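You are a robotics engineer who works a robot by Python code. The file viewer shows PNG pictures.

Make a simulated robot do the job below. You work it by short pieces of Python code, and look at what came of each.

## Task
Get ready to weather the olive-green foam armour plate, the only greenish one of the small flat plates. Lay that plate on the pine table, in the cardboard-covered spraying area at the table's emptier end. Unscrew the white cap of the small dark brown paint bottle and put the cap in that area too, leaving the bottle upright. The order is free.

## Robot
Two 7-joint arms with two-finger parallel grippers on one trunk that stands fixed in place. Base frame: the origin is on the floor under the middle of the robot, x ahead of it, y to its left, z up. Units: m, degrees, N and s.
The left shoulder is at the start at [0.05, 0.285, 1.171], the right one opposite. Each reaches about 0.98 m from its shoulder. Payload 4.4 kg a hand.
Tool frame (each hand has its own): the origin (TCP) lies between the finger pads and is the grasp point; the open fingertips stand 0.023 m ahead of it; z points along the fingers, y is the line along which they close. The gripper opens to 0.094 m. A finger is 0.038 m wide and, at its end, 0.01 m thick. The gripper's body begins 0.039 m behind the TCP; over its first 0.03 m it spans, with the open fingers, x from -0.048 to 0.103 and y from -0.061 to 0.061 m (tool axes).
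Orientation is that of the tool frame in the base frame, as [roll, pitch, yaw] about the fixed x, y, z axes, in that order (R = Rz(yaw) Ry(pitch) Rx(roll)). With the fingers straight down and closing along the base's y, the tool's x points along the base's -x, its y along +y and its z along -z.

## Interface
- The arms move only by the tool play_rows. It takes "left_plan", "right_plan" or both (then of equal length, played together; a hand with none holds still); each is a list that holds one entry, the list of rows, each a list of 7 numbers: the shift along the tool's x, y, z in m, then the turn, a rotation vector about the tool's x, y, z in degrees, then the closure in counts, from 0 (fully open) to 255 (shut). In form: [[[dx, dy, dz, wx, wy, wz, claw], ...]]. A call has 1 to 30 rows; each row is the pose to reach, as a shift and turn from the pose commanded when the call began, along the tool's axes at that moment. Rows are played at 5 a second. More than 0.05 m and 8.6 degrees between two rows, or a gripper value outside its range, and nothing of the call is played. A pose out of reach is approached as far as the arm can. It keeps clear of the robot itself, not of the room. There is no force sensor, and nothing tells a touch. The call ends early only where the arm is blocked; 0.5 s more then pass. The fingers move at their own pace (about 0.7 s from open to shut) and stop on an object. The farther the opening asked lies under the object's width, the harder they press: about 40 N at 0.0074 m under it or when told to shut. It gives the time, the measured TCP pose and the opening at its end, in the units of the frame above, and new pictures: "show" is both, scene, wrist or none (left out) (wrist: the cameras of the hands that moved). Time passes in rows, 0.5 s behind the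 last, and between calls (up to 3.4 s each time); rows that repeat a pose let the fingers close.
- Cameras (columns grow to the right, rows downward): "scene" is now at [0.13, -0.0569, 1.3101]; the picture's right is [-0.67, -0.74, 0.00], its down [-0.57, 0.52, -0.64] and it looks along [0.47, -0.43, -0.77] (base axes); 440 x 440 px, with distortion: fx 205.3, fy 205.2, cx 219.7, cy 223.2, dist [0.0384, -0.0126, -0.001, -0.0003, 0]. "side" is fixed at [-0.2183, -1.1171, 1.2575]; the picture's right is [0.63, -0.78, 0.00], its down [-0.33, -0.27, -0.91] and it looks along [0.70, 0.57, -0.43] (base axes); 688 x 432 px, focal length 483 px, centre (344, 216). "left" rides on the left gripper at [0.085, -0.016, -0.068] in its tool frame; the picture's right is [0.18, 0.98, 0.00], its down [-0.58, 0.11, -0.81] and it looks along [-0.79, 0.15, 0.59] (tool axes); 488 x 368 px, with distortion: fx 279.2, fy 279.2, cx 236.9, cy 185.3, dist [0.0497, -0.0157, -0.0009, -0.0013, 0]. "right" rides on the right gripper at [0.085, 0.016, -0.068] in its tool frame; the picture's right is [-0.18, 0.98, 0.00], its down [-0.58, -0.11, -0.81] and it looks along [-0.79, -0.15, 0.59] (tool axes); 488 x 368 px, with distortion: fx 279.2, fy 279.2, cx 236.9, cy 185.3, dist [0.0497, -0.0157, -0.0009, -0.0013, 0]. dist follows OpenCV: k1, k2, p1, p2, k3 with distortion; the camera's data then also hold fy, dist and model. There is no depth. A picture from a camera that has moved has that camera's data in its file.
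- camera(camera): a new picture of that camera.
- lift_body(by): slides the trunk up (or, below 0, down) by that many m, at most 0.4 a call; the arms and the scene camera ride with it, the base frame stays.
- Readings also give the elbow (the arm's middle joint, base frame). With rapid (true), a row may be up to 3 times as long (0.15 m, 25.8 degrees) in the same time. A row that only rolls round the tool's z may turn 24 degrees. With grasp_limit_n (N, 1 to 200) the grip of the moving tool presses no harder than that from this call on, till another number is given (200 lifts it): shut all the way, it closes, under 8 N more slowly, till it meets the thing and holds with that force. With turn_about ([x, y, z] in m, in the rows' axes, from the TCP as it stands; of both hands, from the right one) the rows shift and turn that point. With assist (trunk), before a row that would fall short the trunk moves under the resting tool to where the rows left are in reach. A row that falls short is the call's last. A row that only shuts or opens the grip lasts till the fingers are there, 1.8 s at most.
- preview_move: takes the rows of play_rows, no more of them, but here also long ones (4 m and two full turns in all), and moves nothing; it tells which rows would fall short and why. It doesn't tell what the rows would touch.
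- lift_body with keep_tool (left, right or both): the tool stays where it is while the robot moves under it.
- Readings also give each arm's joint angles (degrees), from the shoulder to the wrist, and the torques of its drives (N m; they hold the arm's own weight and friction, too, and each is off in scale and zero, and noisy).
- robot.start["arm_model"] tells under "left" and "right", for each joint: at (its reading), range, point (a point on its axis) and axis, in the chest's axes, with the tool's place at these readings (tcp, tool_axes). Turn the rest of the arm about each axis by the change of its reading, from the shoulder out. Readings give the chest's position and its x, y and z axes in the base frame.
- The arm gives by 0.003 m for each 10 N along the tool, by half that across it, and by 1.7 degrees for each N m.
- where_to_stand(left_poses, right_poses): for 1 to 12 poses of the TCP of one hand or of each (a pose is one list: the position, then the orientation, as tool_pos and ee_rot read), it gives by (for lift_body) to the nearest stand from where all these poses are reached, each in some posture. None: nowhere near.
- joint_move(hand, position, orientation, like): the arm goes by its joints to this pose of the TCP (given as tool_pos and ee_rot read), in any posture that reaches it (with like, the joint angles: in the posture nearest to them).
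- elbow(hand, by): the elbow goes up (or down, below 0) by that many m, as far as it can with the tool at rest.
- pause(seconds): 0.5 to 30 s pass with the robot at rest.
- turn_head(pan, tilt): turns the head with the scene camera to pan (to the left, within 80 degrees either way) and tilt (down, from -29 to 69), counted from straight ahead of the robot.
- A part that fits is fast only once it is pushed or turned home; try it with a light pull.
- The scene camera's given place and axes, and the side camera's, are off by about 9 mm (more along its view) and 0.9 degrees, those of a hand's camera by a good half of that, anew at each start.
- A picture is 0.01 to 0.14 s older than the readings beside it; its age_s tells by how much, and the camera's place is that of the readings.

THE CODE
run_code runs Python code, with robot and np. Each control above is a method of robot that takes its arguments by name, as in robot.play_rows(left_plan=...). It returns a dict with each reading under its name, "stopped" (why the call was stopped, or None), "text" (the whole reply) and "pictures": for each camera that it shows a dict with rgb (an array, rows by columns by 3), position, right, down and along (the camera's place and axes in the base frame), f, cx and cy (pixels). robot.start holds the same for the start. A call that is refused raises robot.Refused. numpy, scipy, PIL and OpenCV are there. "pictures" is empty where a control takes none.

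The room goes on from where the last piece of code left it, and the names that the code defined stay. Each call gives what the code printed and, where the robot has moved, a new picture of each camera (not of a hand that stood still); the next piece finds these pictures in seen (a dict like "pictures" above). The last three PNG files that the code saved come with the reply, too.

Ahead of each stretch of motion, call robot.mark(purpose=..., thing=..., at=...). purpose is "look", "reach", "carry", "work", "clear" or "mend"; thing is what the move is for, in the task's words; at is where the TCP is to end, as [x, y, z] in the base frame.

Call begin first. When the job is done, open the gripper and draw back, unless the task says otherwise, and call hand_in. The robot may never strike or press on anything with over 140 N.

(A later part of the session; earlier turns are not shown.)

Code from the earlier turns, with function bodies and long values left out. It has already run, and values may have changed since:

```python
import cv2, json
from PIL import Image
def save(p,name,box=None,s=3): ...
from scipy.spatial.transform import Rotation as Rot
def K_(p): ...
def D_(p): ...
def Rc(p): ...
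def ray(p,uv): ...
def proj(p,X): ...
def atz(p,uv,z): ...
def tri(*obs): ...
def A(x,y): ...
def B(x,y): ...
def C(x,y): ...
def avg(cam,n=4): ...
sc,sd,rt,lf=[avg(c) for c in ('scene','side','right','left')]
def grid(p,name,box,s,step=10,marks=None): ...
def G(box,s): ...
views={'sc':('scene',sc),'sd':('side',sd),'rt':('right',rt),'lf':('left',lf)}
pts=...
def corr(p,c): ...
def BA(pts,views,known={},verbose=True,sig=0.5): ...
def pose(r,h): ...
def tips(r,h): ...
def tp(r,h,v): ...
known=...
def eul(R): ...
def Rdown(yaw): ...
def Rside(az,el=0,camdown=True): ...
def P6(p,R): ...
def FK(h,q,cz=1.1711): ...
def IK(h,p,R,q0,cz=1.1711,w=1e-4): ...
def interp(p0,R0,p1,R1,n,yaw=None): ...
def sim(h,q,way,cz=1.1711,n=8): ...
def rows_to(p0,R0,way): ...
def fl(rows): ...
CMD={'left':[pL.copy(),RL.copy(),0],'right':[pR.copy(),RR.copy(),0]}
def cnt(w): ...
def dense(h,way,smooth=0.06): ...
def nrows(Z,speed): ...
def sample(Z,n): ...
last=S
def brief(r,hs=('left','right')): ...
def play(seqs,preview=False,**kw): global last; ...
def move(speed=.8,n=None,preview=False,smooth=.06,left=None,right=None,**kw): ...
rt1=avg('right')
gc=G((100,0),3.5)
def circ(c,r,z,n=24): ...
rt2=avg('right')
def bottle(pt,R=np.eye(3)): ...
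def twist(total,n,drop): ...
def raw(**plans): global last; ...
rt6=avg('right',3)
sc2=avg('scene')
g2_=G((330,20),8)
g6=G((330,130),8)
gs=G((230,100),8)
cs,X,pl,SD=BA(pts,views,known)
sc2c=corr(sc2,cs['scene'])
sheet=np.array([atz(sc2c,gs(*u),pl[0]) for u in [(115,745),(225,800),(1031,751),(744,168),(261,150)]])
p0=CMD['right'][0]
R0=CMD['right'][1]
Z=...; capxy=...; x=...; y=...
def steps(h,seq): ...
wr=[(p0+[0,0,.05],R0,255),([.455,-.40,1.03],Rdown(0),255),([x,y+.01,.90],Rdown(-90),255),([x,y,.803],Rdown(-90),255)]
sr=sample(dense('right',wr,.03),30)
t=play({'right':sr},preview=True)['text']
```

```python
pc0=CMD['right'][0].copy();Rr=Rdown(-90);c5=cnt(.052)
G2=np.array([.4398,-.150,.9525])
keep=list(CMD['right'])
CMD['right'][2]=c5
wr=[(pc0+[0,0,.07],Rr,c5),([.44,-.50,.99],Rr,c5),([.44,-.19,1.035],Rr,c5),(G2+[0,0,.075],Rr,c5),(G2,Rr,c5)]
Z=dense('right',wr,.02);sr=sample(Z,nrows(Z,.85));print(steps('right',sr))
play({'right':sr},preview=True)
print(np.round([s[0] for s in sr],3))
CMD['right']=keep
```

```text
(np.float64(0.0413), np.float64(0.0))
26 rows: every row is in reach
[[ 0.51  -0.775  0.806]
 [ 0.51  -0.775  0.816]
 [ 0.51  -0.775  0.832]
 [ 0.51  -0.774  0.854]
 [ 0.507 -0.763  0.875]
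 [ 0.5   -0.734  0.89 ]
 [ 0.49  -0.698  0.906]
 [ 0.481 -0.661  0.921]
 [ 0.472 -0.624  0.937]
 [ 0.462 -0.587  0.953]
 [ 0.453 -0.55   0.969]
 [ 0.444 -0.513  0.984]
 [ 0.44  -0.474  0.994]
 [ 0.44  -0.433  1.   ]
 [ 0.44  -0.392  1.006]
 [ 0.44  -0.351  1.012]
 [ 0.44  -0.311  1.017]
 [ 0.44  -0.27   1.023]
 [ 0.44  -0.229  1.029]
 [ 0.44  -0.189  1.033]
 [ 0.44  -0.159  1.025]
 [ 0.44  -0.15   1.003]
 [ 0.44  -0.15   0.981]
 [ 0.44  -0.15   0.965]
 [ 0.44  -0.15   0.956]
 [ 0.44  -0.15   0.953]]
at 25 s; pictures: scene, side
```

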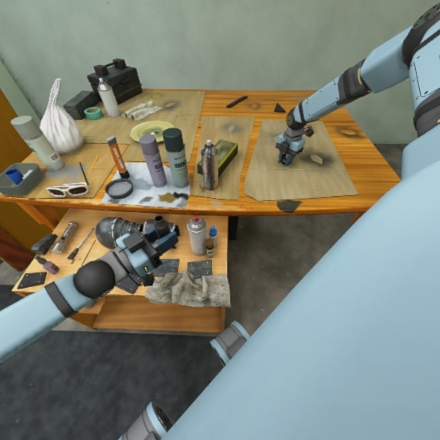

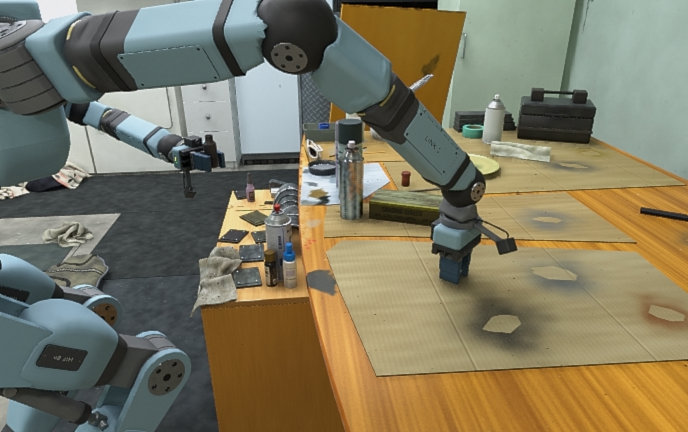

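```python
robot.mark(purpose='clear',thing='white cap',at=[float(v) for v in pc0+[0,0,.05]])
r=play({'right':[(pc0,Rr,c5),(pc0+[0,0,.008],Rr,c5),(pc0+[0,0,.028],Rr,c5),(pc0+[0,0,.05],Rr,c5)]},show='wrist')
rt8=r['pictures']['right']
wr=[([.49,-.72,.91],Rr,c5),([.44,-.50,.99],Rr,c5),([.44,-.19,1.035],Rr,c5),(G2+[0,0,.075],Rr,c5),(G2,Rr,c5)]
Z=dense('right',wr,.02);sr=sample(Z,nrows(Z,.85));print(steps('right',sr))
if r['right_width']>.045 and not r['stopped']:
    robot.mark(purpose='reach',thing='small dark brown paint bottle',at=[float(v) for v in G2])
    r=play({'right':sr});brief(r,['left'])
    rt9=avg('right',3);sd9=avg('side');rt9c=corr(rt9,cs['right'])
    grid(rt9c,'a.png',(100,0,380,260),4.5,marks=proj(rt9c,np.r_[circ([.4395,-.15],.0152,.889),circ([.4395,-.15],.0152,.948)]))
    grid(sd9,'b.png',(170,90,260,200),9)
    grid(sd9,'c.png',(420,245,490,300),12)
```

```text
t 26.1 stopped None chest z 1.1673
right [0.5099, -0.7757, 0.8538] [-179.9, -0.2, -90.3] w 0.0515 q [-55.0, 114.4, 8.9, 71.6, 125.2, -51.8, -106.4] tq [17.53, 15.82, 6.58, -5.27, -0.06, 0.3, -0.3] elb [0.2078, -0.6702, 1.2535] cmd [ 0.51  -0.775  0.853]
(np.float64(0.0416), np.float64(0.0))
t 31.4 stopped None chest z 1.171
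right [0.4388, -0.1521, 0.9532] [-179.9, -0.2, -90.3] w 0.0515 q [-66.3, 146.8, 54.8, 125.2, 94.8, -61.5, -5.1] tq [22.7, 1.47, 8.17, -0.5, 0.09, 0.21, -0.38] elb [0.3825, -0.5011, 1.3037] cmd [ 0.4398 -0.15    0.9525]
t 31.4 stopped None chest z 1.171
left [0.439, -0.1472, 0.9039] [-113.0, 89.8, 156.9] w 0.0306 q [59.7, 19.9, -94.7, 102.8, -149.0, -8.4, -152.4] tq [21.7, -3.36, 10.69, 5.26, 0.27, -1.26, 0.08] elb [0.3974, 0.4079, 0.9658] cmd [ 0.4393 -0.147   0.902 ]
at 31 s; pictures: scene, right, left, side, a.png, b.png, c.png
```

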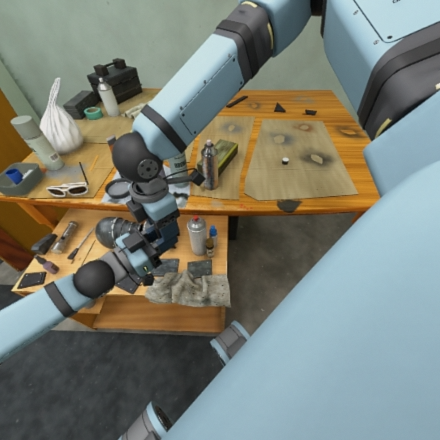

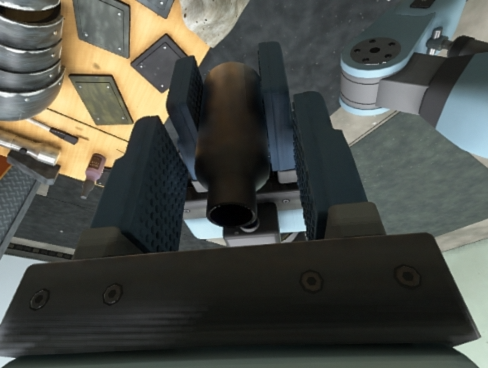

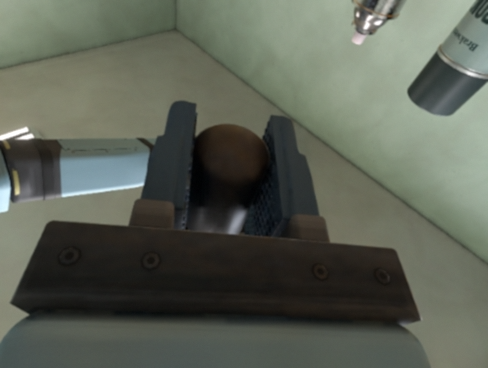

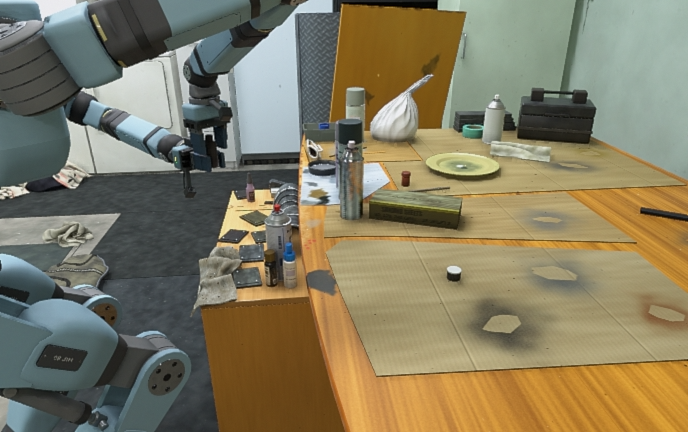

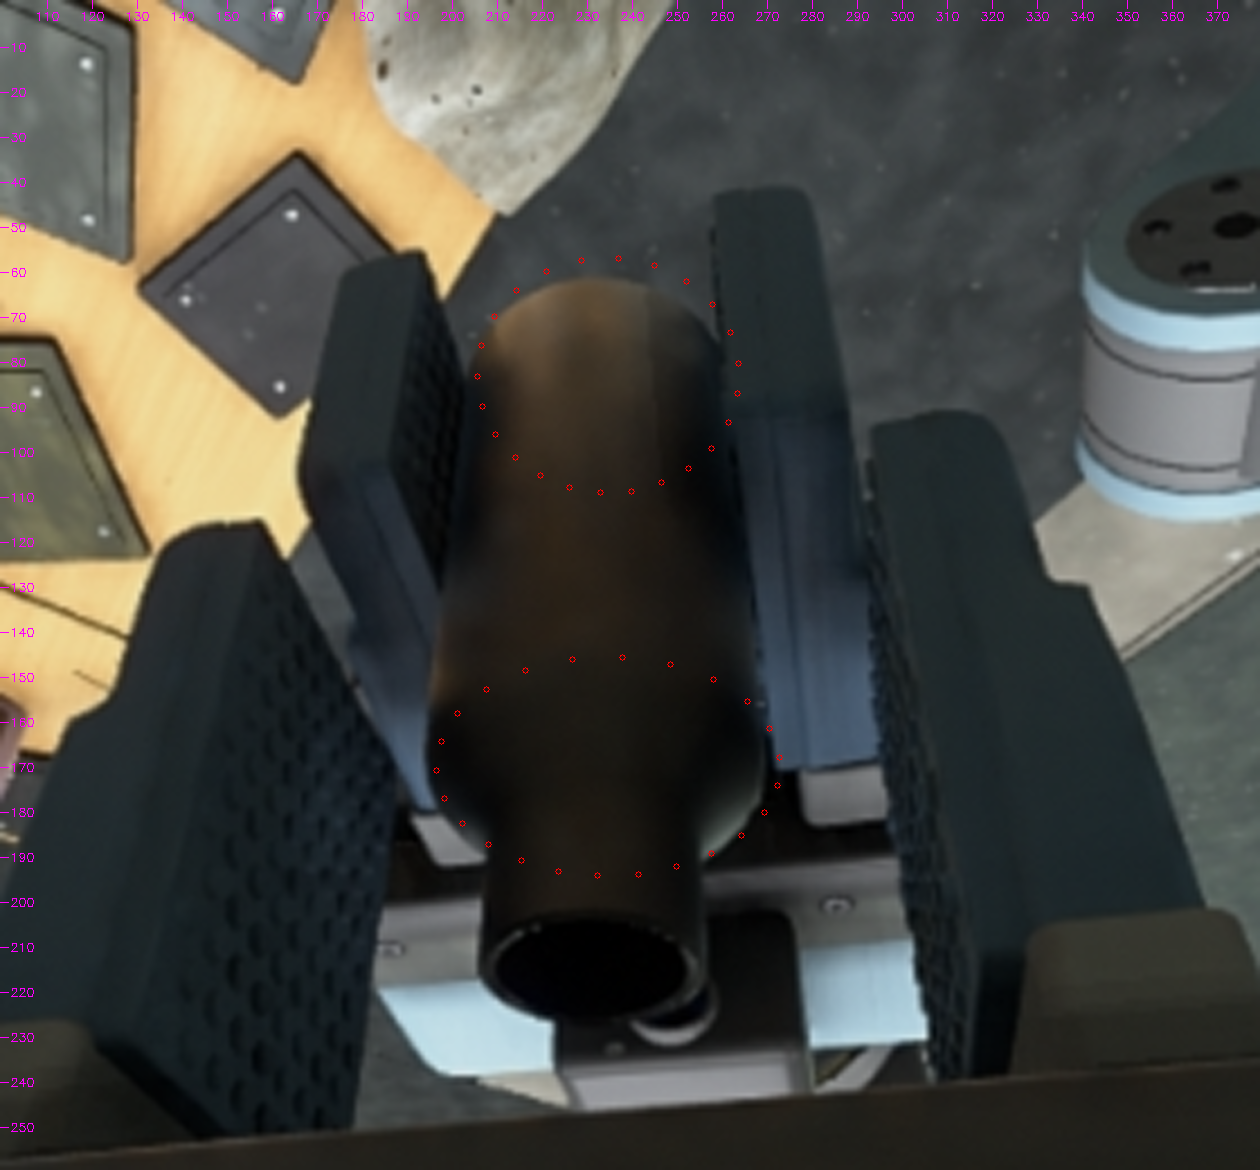

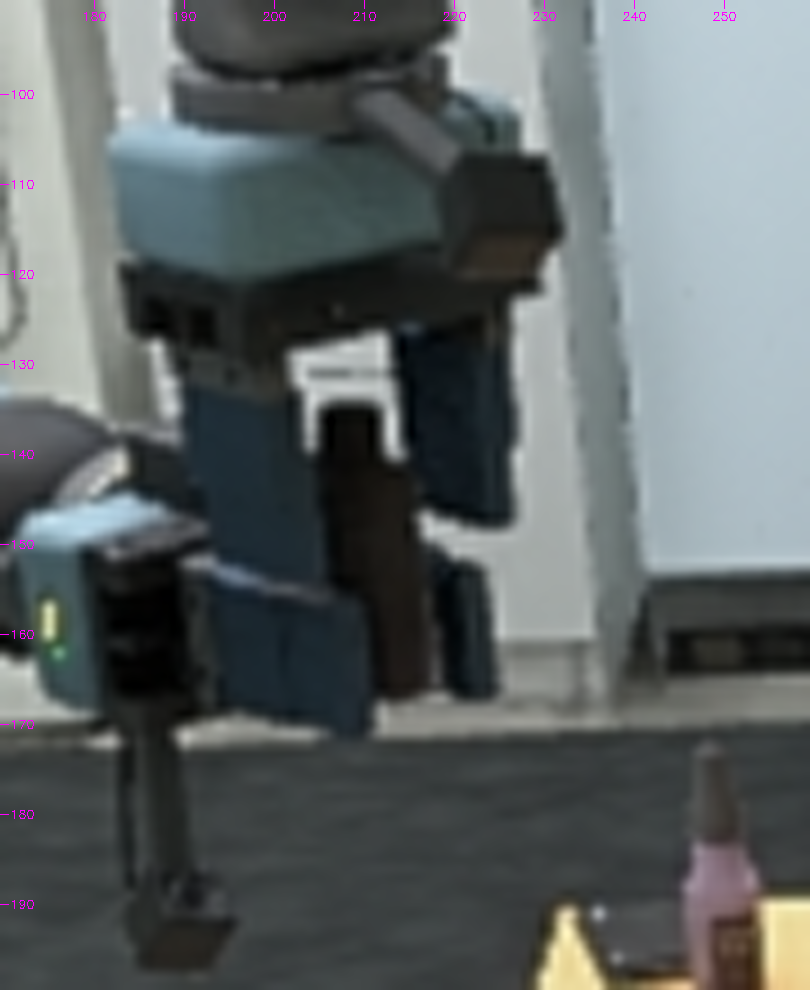

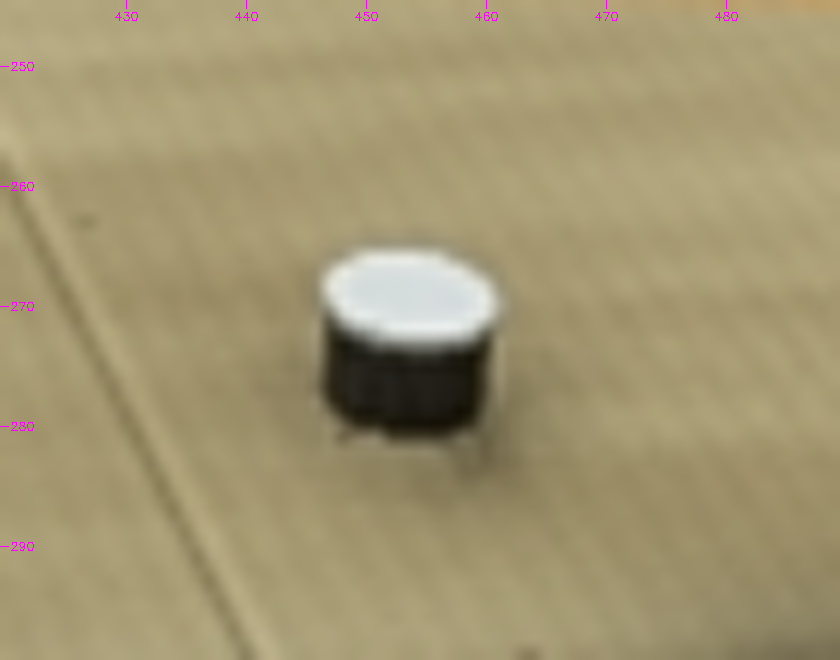

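```python
rt1c=corr(rt1,cs['right']);rt2c=corr(rt2,cs['right'])
print('edge',[atz(rt1c,gc(*u),.775).round(4) for u in [(305,0),(160,305),(232,140)]])
print('corner',atz(corr(rt6,cs['right']),g6(232,468),.7777).round(4))
robot.mark(purpose='reach',thing='small dark brown paint bottle',at=[.440,-.151,.953])
G3=G2+[.0012,.001,0]
r=play({'right':[(G3,Rr,cnt(.042)),(G3,Rr,255)]},grasp_limit_n=30);brief(r,['left'])
rt10=avg('right',2)
grid(rt10,'a.png',(100,0,380,260),4.5)
```

```text
edge [array([ 0.3982, -0.4868,  0.775 ]), array([ 0.3521, -0.542 ,  0.775 ]), array([ 0.3786, -0.5086,  0.775 ])]
corner [ 0.4348 -0.5152  0.7777]
t 31.8 stopped None chest z 1.171
right [0.4388, -0.1522, 0.9532] [-179.9, -0.2, -90.3] w 0.0446 q [-66.2, 146.8, 54.8, 125.2, 94.8, -61.5, -5.1] tq [21.43, 1.72, 8.57, -1.16, -0.13, 0.3, -0.31] elb [0.3825, -0.5011, 1.3037] cmd [ 0.441  -0.149   0.9525]
t 31.8 stopped None chest z 1.171
left [0.439, -0.1471, 0.904] [-111.2, 89.7, 158.7] w 0.0306 q [59.7, 19.9, -94.7, 102.8, -149.0, -8.4, -152.4] tq [21.34, -2.1, 10.74, 6.1, 0.25, -1.26, 0.02] elb [0.3974, 0.4079, 0.9658] cmd [ 0.4393 -0.147   0.902 ]
at 32 s; pictures: scene, right, side, a.png
```

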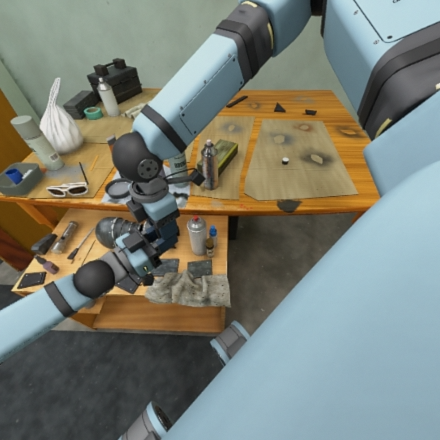

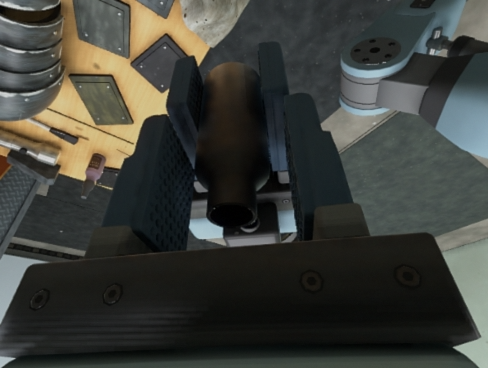

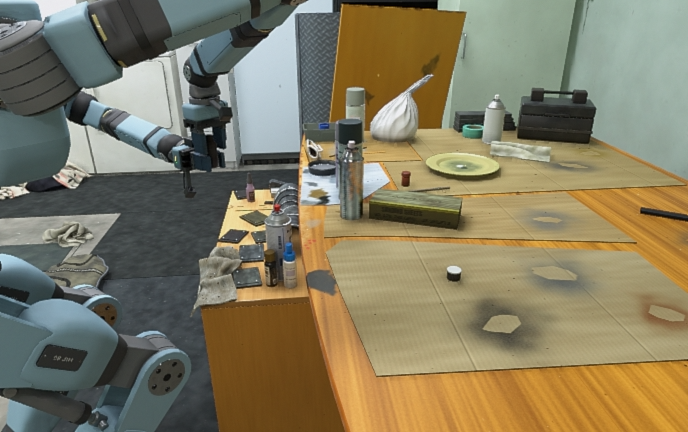

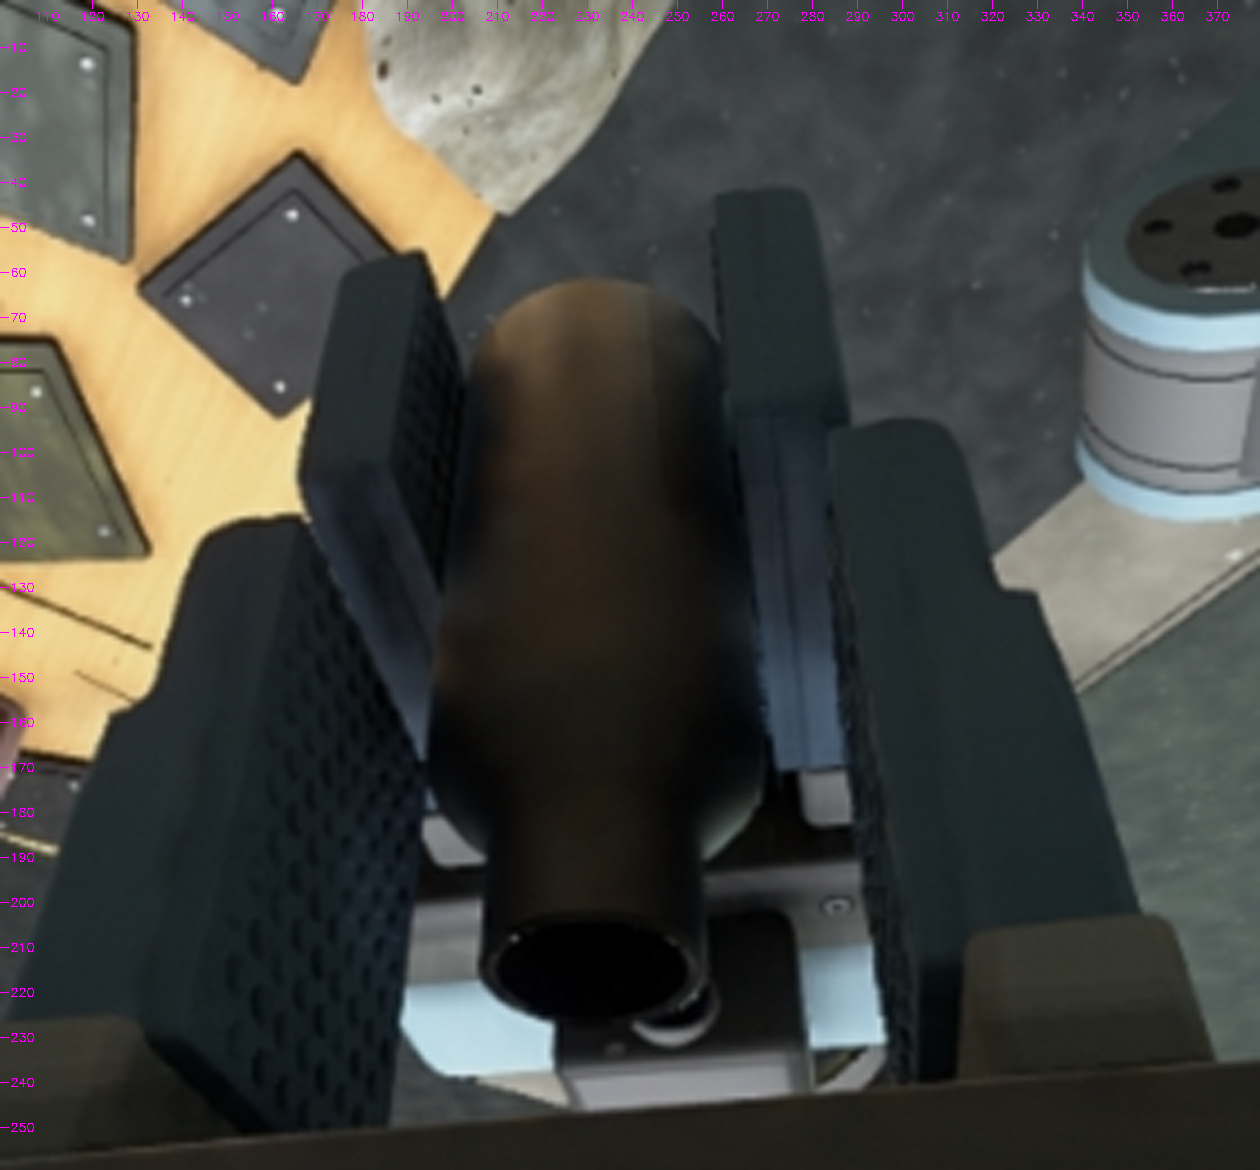

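```python
print(last['text'])
print(robot.preview_move(right_plan=fl([[0,0,0,0,0,0,255]]))['text'])
print(robot.preview_move(right_plan=fl([[0,0,-.002,0,0,0,255]]))['text'])
```

```text
t: 31.8
left_tool_pos: [0.439, -0.1471, 0.904]
left_ee_rot: [-111.2, 89.7, 158.7]
left_width: 0.0306
left_joint angles: [59.7, 19.9, -94.7, 102.8, -149.0, -8.4, -152.4]
left_joint torques: [21.34, -2.1, 10.74, 6.1, 0.25, -1.26, 0.02]
left_elbow: [0.3974, 0.4079, 0.9658]
right_tool_pos: [0.4388, -0.1522, 0.9532]
right_ee_rot: [-179.9, -0.2, -90.3]
right_width: 0.0446
right_joint angles: [-66.2, 146.8, 54.8, 125.2, 94.8, -61.5, -5.1]
right_joint torques: [21.43, 1.72, 8.57, -1.16, -0.13, 0.3, -0.31]
right_elbow: [0.3825, -0.5011, 1.3037]
right hand out of reach, approached as far as the arm can: row 1 (row 1: joint 1, 2 at its end (1 is at the shoulder); short by 0.003 m and 0.0 degrees)
right joints allow a turn about the tool's z of: [170.0, -160.0]
trunk travel left (down, up): [-0.25, 0.313]
chest position: [0.0001, 0.0002, 1.171]
chest axes: [[1.0, 0.0, -0.0001], [0.0, 1.0, 0.0001], [0.0001, -0.0001, 1.0]]
head pan, tilt: [-42.3, 50.5]
every row is in reach
every row is in reach
at 32 s; pictures: scene, side
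```

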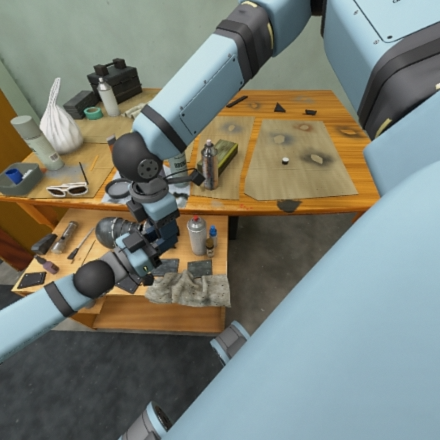

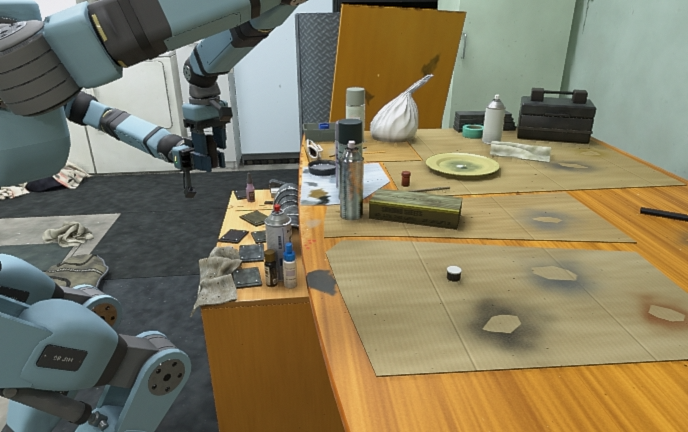

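```python
CMD['right']=[np.array(last['right_tool_pos']),Rr,cnt(.042)]
G3=CMD['right'][0].copy()
pl2=CMD['left'][0]+[-.0013,-.002,0];RL2=CMD['left'][1]
r=play({'right':[(G3,Rr,cnt(.042)),(G3,Rr,255)],'left':[(pl2,RL2,255),(pl2,RL2,255)]},grasp_limit_n=30)
print([l for l in r['text'].split('\n') if 'reach' in l])
rt10=avg('right',2)
grid(rt10,'a.png',(100,0,380,260),4.5)
```

```text
t 32.8 stopped None chest z 1.171
right [0.4388, -0.1517, 0.953] [-180.0, -0.2, -90.3] w 0.0305 q [-66.3, 146.9, 54.8, 125.1, 94.9, -61.5, -5.1] tq [23.2, 1.17, 7.78, -1.18, -0.24, 0.41, -0.23] elb [0.3825, -0.5011, 1.3037] cmd [ 0.4388 -0.1522  0.9532]
left [0.4383, -0.1486, 0.9034] [-103.8, 89.7, 166.3] w 0.0306 q [59.5, 19.5, -94.6, 102.6, -149.0, -8.2, -152.4] tq [20.71, -3.7, 10.43, 5.95, 0.12, -1.25, -0.04] elb [0.3992, 0.4068, 0.9621] cmd [ 0.438 -0.149  0.902]
[]
at 33 s; pictures: scene, right, left, side, a.png
```

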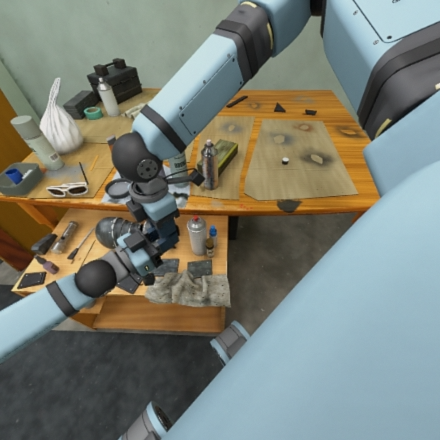

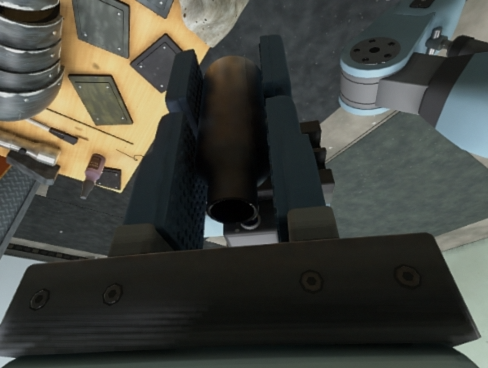

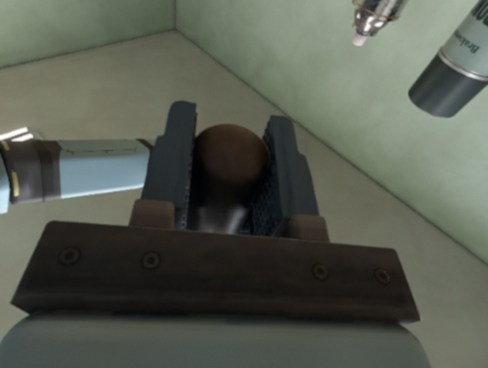

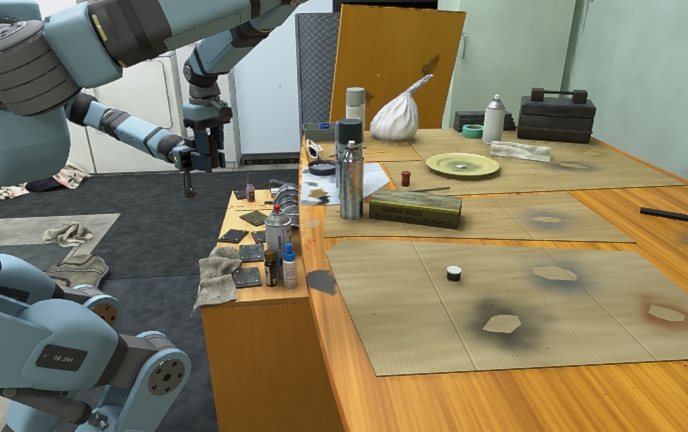

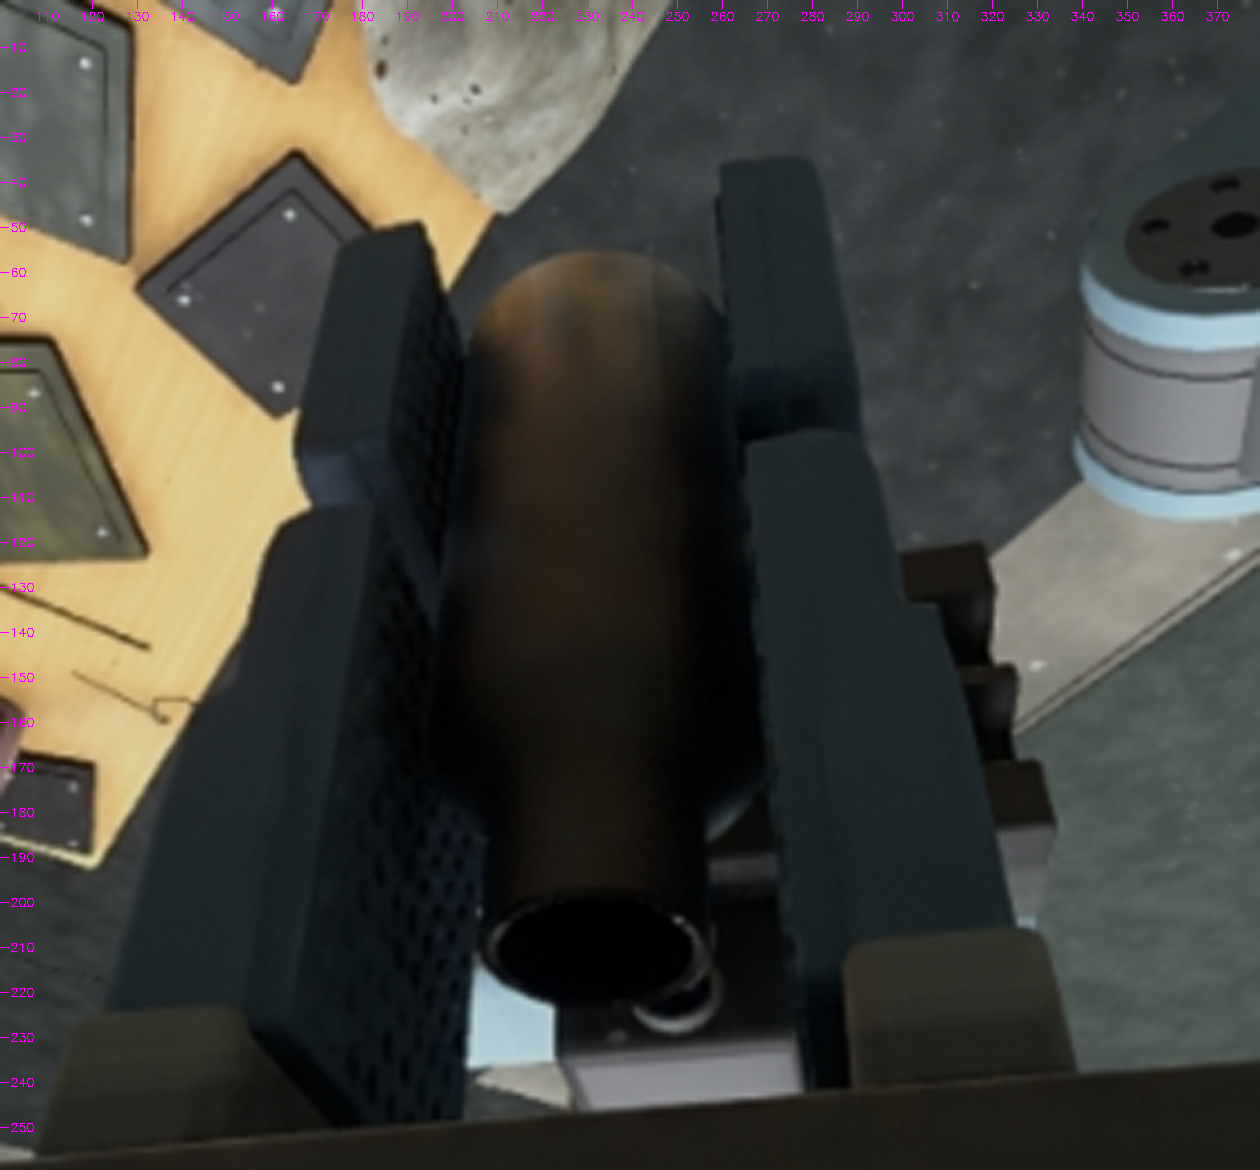

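```python
def play(seqs,preview=False,**kw):
    global last
    args={h+'_plan':fl(rows_to(CMD[h][0],CMD[h][1],s)) for h,s in seqs.items()}
    if preview:
        r=robot.preview_move(**args);print(len(list(seqs.values())[0]),'rows:',r['text']);return r
    r=robot.play_rows(**args,**kw);last=r
    r['bad']=bool(r['stopped']) or 'out of reach' in r['text']
    for h,s in seqs.items():
        CMD[h]=[np.array(s[-1][0]),s[-1][1],s[-1][2]]
        if r['bad']: CMD[h][:2]=pose(r,h)
    if r['bad']: print(r['text'])
    brief(r,list(seqs));return r
B0=np.array([.4238,-.5015,.8385]);c6=cnt(.06)
keepL=list(CMD['left']);CMD['left'][2]=c6
wl=[(pl2+[0,.08,.005],RL2,c6),([.42,.19,.97],Rside(-85),c6)]
wr=[([.436,-.21,.957],Rr,255),([.425,-.47,.925],Rr,255),(B0+[0,0,.05],Rr,255),(B0,Rr,255)]
n=20
sr=sample(dense('right',wr,.04),n);sl=sample(dense('left',wl),14);sl+=[sl[-1]]*(n-14)
print(steps('right',sr),steps('left',sl));print(np.round([s[0] for s in sr],3))
t=play({'left':sl,'right':sr},preview=True)['text']
CMD['left']=keepL
if 'every row' in t:
    robot.mark(purpose='clear',thing='small dark brown paint bottle',at=[float(v) for v in pl2])
    r=play({'left':[(pl2,RL2,c6)]})
    if r['left_width']>.05 and r['right_width']>.029:
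        robot.mark(purpose='carry',thing='small dark brown paint bottle',at=[float(v) for v in B0])
        r=play({'left':sl,'right':sr})
        rt11=avg('right',2);sd11=avg('side')
        grid(rt11,'a.png',(100,0,380,260),4.5)
        grid(sd11,'b.png',(280,180,360,270),11,marks=proj(corr(sd11,cs['side']),circ(B0,.0152,.775)))
```

```text
(np.float64(0.0279), np.float64(0.0)) (np.float64(0.0331), np.float64(0.62))
[[ 0.439 -0.155  0.953]
 [ 0.438 -0.163  0.954]
 [ 0.438 -0.177  0.955]
 [ 0.437 -0.197  0.956]
 [ 0.436 -0.222  0.955]
 [ 0.434 -0.249  0.952]
 [ 0.433 -0.277  0.949]
 [ 0.432 -0.305  0.945]
 [ 0.431 -0.332  0.942]
 [ 0.43  -0.36   0.939]
 [ 0.428 -0.388  0.935]
 [ 0.427 -0.415  0.932]
 [ 0.426 -0.443  0.928]
 [ 0.425 -0.468  0.921]
 [ 0.424 -0.488  0.903]
 [ 0.424 -0.499  0.882]
 [ 0.424 -0.501  0.863]
 [ 0.424 -0.501  0.85 ]
 [ 0.424 -0.501  0.841]
 [ 0.424 -0.501  0.839]]
20 rows: every row is in reach
t 33.6 stopped None chest z 1.171
left [0.4387, -0.1492, 0.9038] [-107.6, 89.7, 162.3] w 0.0601 q [59.6, 19.5, -94.5, 102.7, -149.0, -8.0, -152.4] tq [21.59, -2.66, 9.73, 5.01, 0.19, -1.22, -0.01] elb [0.3946, 0.4086, 0.9663] cmd [ 0.438 -0.149  0.902]
t 37.9 stopped None chest z 1.1724
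left [0.4187, 0.1903, 0.9709] [-26.8, 89.6, -111.9] w 0.0601 q [82.1, 67.6, -114.6, 125.3, -157.4, -32.1, -139.4] tq [14.14, 1.13, 8.48, 3.02, 0.43, -1.1, -0.1] elb [0.2229, 0.6673, 1.1362] cmd [0.42 0.19 0.97]
right [0.424, -0.4997, 0.8395] [-180.0, -0.1, -90.2] w 0.0305 q [-50.3, 107.0, 16.3, 116.8, 83.7, -53.8, -51.2] tq [12.72, 11.68, 6.19, 1.21, 0.09, 0.45, -0.26] elb [0.16, -0.6854, 1.2394] cmd [ 0.4238 -0.5015  0.8385]
at 38 s; pictures: scene, right, left, side, a.png, b.png
```

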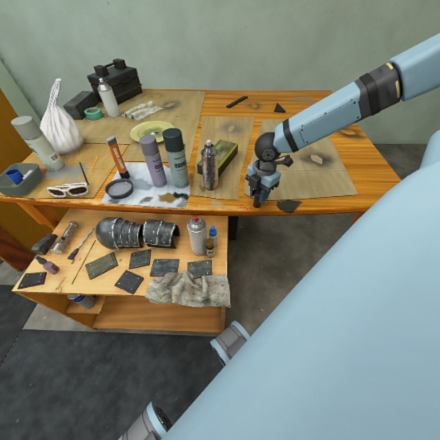

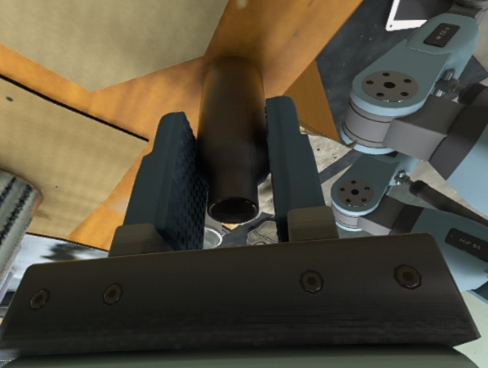

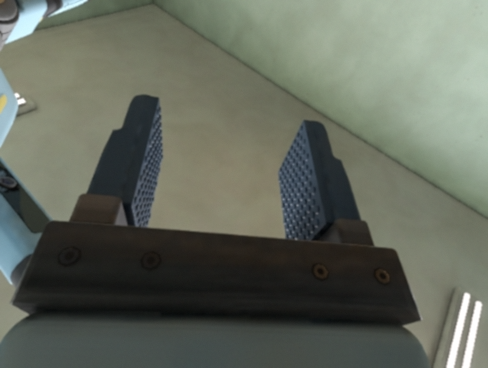

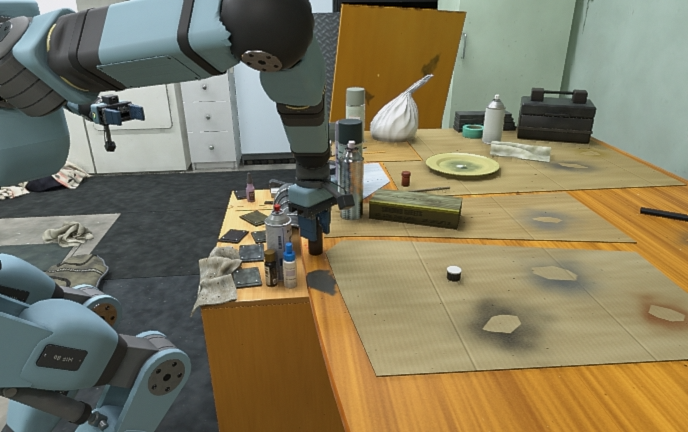

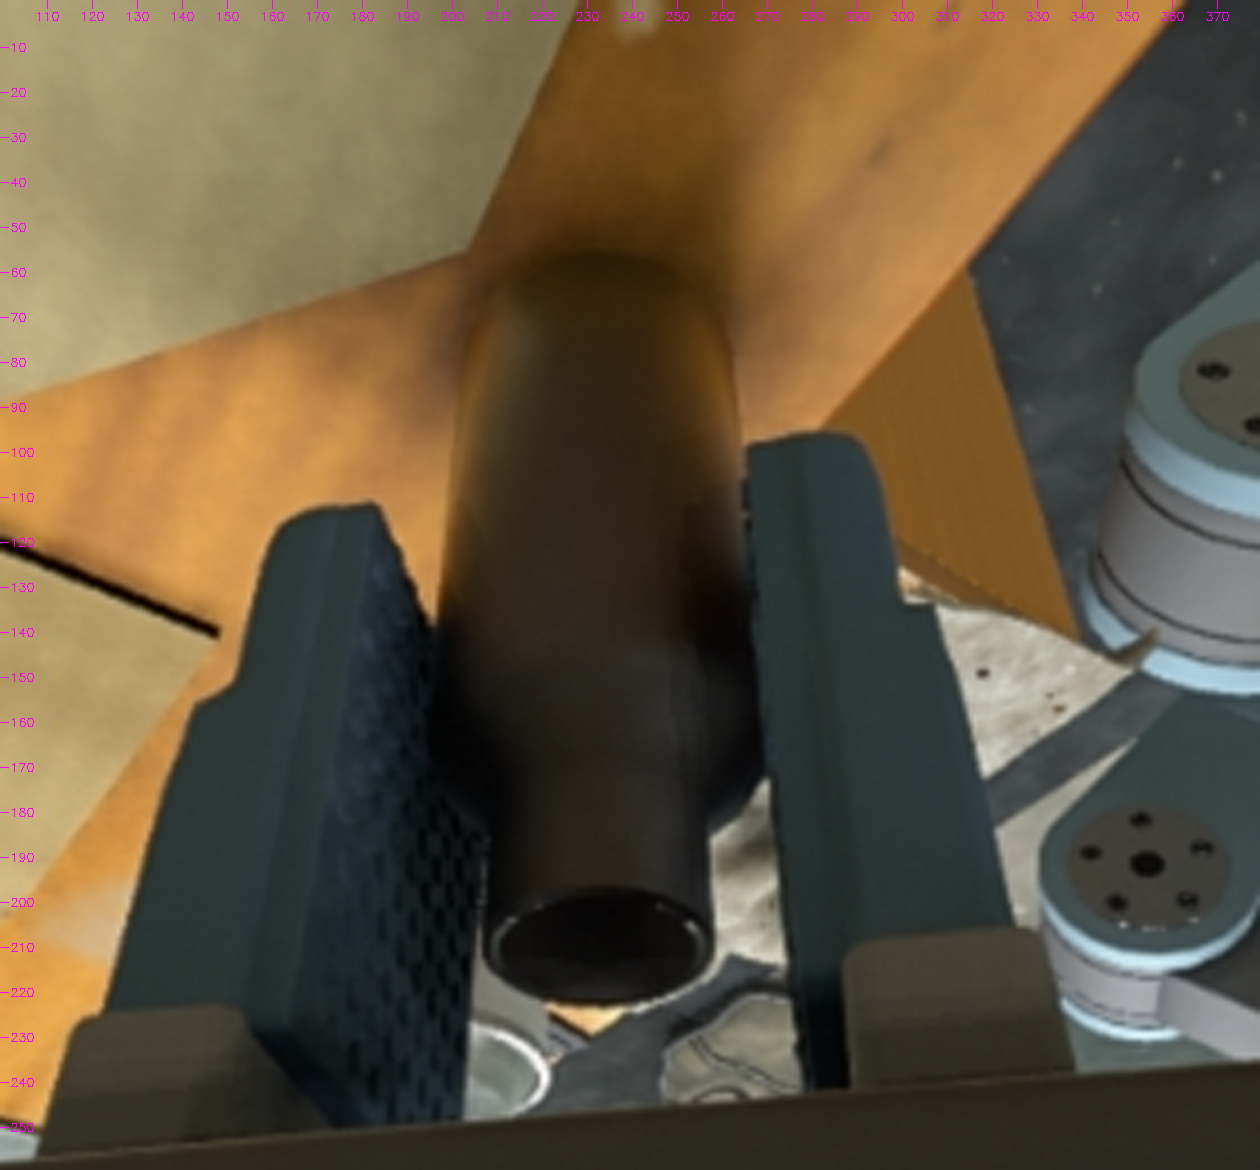

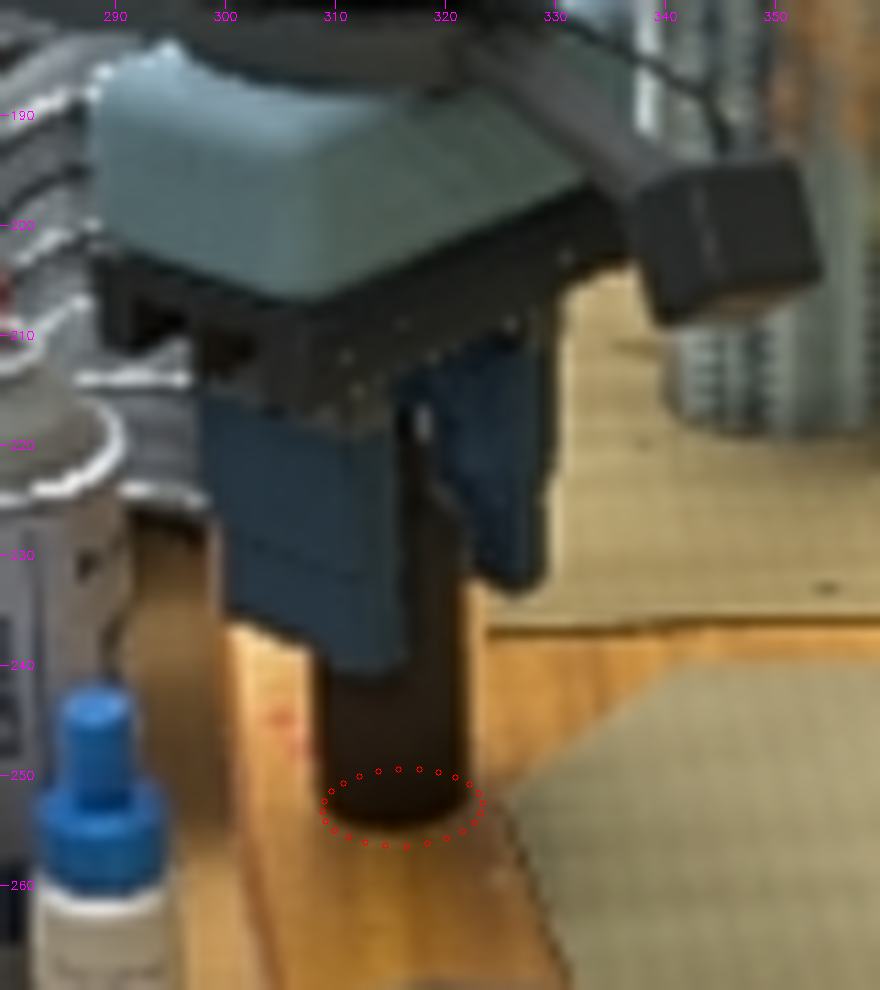

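```python
grid(rt9,'a.png',(0,0,200,200),7)
def ortho(p,z,x0,x1,y0,y1,res=.0005):
    xs=np.arange(x1,x0,-res);ys=np.arange(y1,y0,-res)
    XX,YY=np.meshgrid(xs,ys,indexing='ij')
    uv=proj(p,np.c_[XX.ravel(),YY.ravel(),np.full(XX.size,z)]).reshape(XX.shape+(2,)).astype(np.float32)
    im=cv2.remap(np.ascontiguousarray(p['rgb']),uv[...,0],uv[...,1],cv2.INTER_CUBIC)
    for x in np.arange(np.ceil(x0/.02)*.02,x1,.02):
        i=int(round((x1-x)/res));cv2.line(im,(0,i),(10,i),(255,0,255),1);cv2.putText(im,'%.2f'%x,(12,i+4),0,.4,(255,0,255),1)
    for y in np.arange(np.ceil(y0/.02)*.02,y1,.02):
        j=int(round((y1-y)/res));cv2.line(im,(j,0),(j,10),(255,0,255),1);cv2.putText(im,'%.2f'%y,(j-15,22),0,.35,(255,0,255),1)
    return im
ims=[ortho(corr(p,cs[c]),.603,.62,.88,-.16,.14) for c,p in(('scene',sc),('left',lf),('right',rt9),('side',sd))]
Image.fromarray(np.vstack([np.hstack(ims[:2]),np.hstack(ims[2:])])).save('b.png')
```

```text
at 38 s; pictures: a.png, b.png
```

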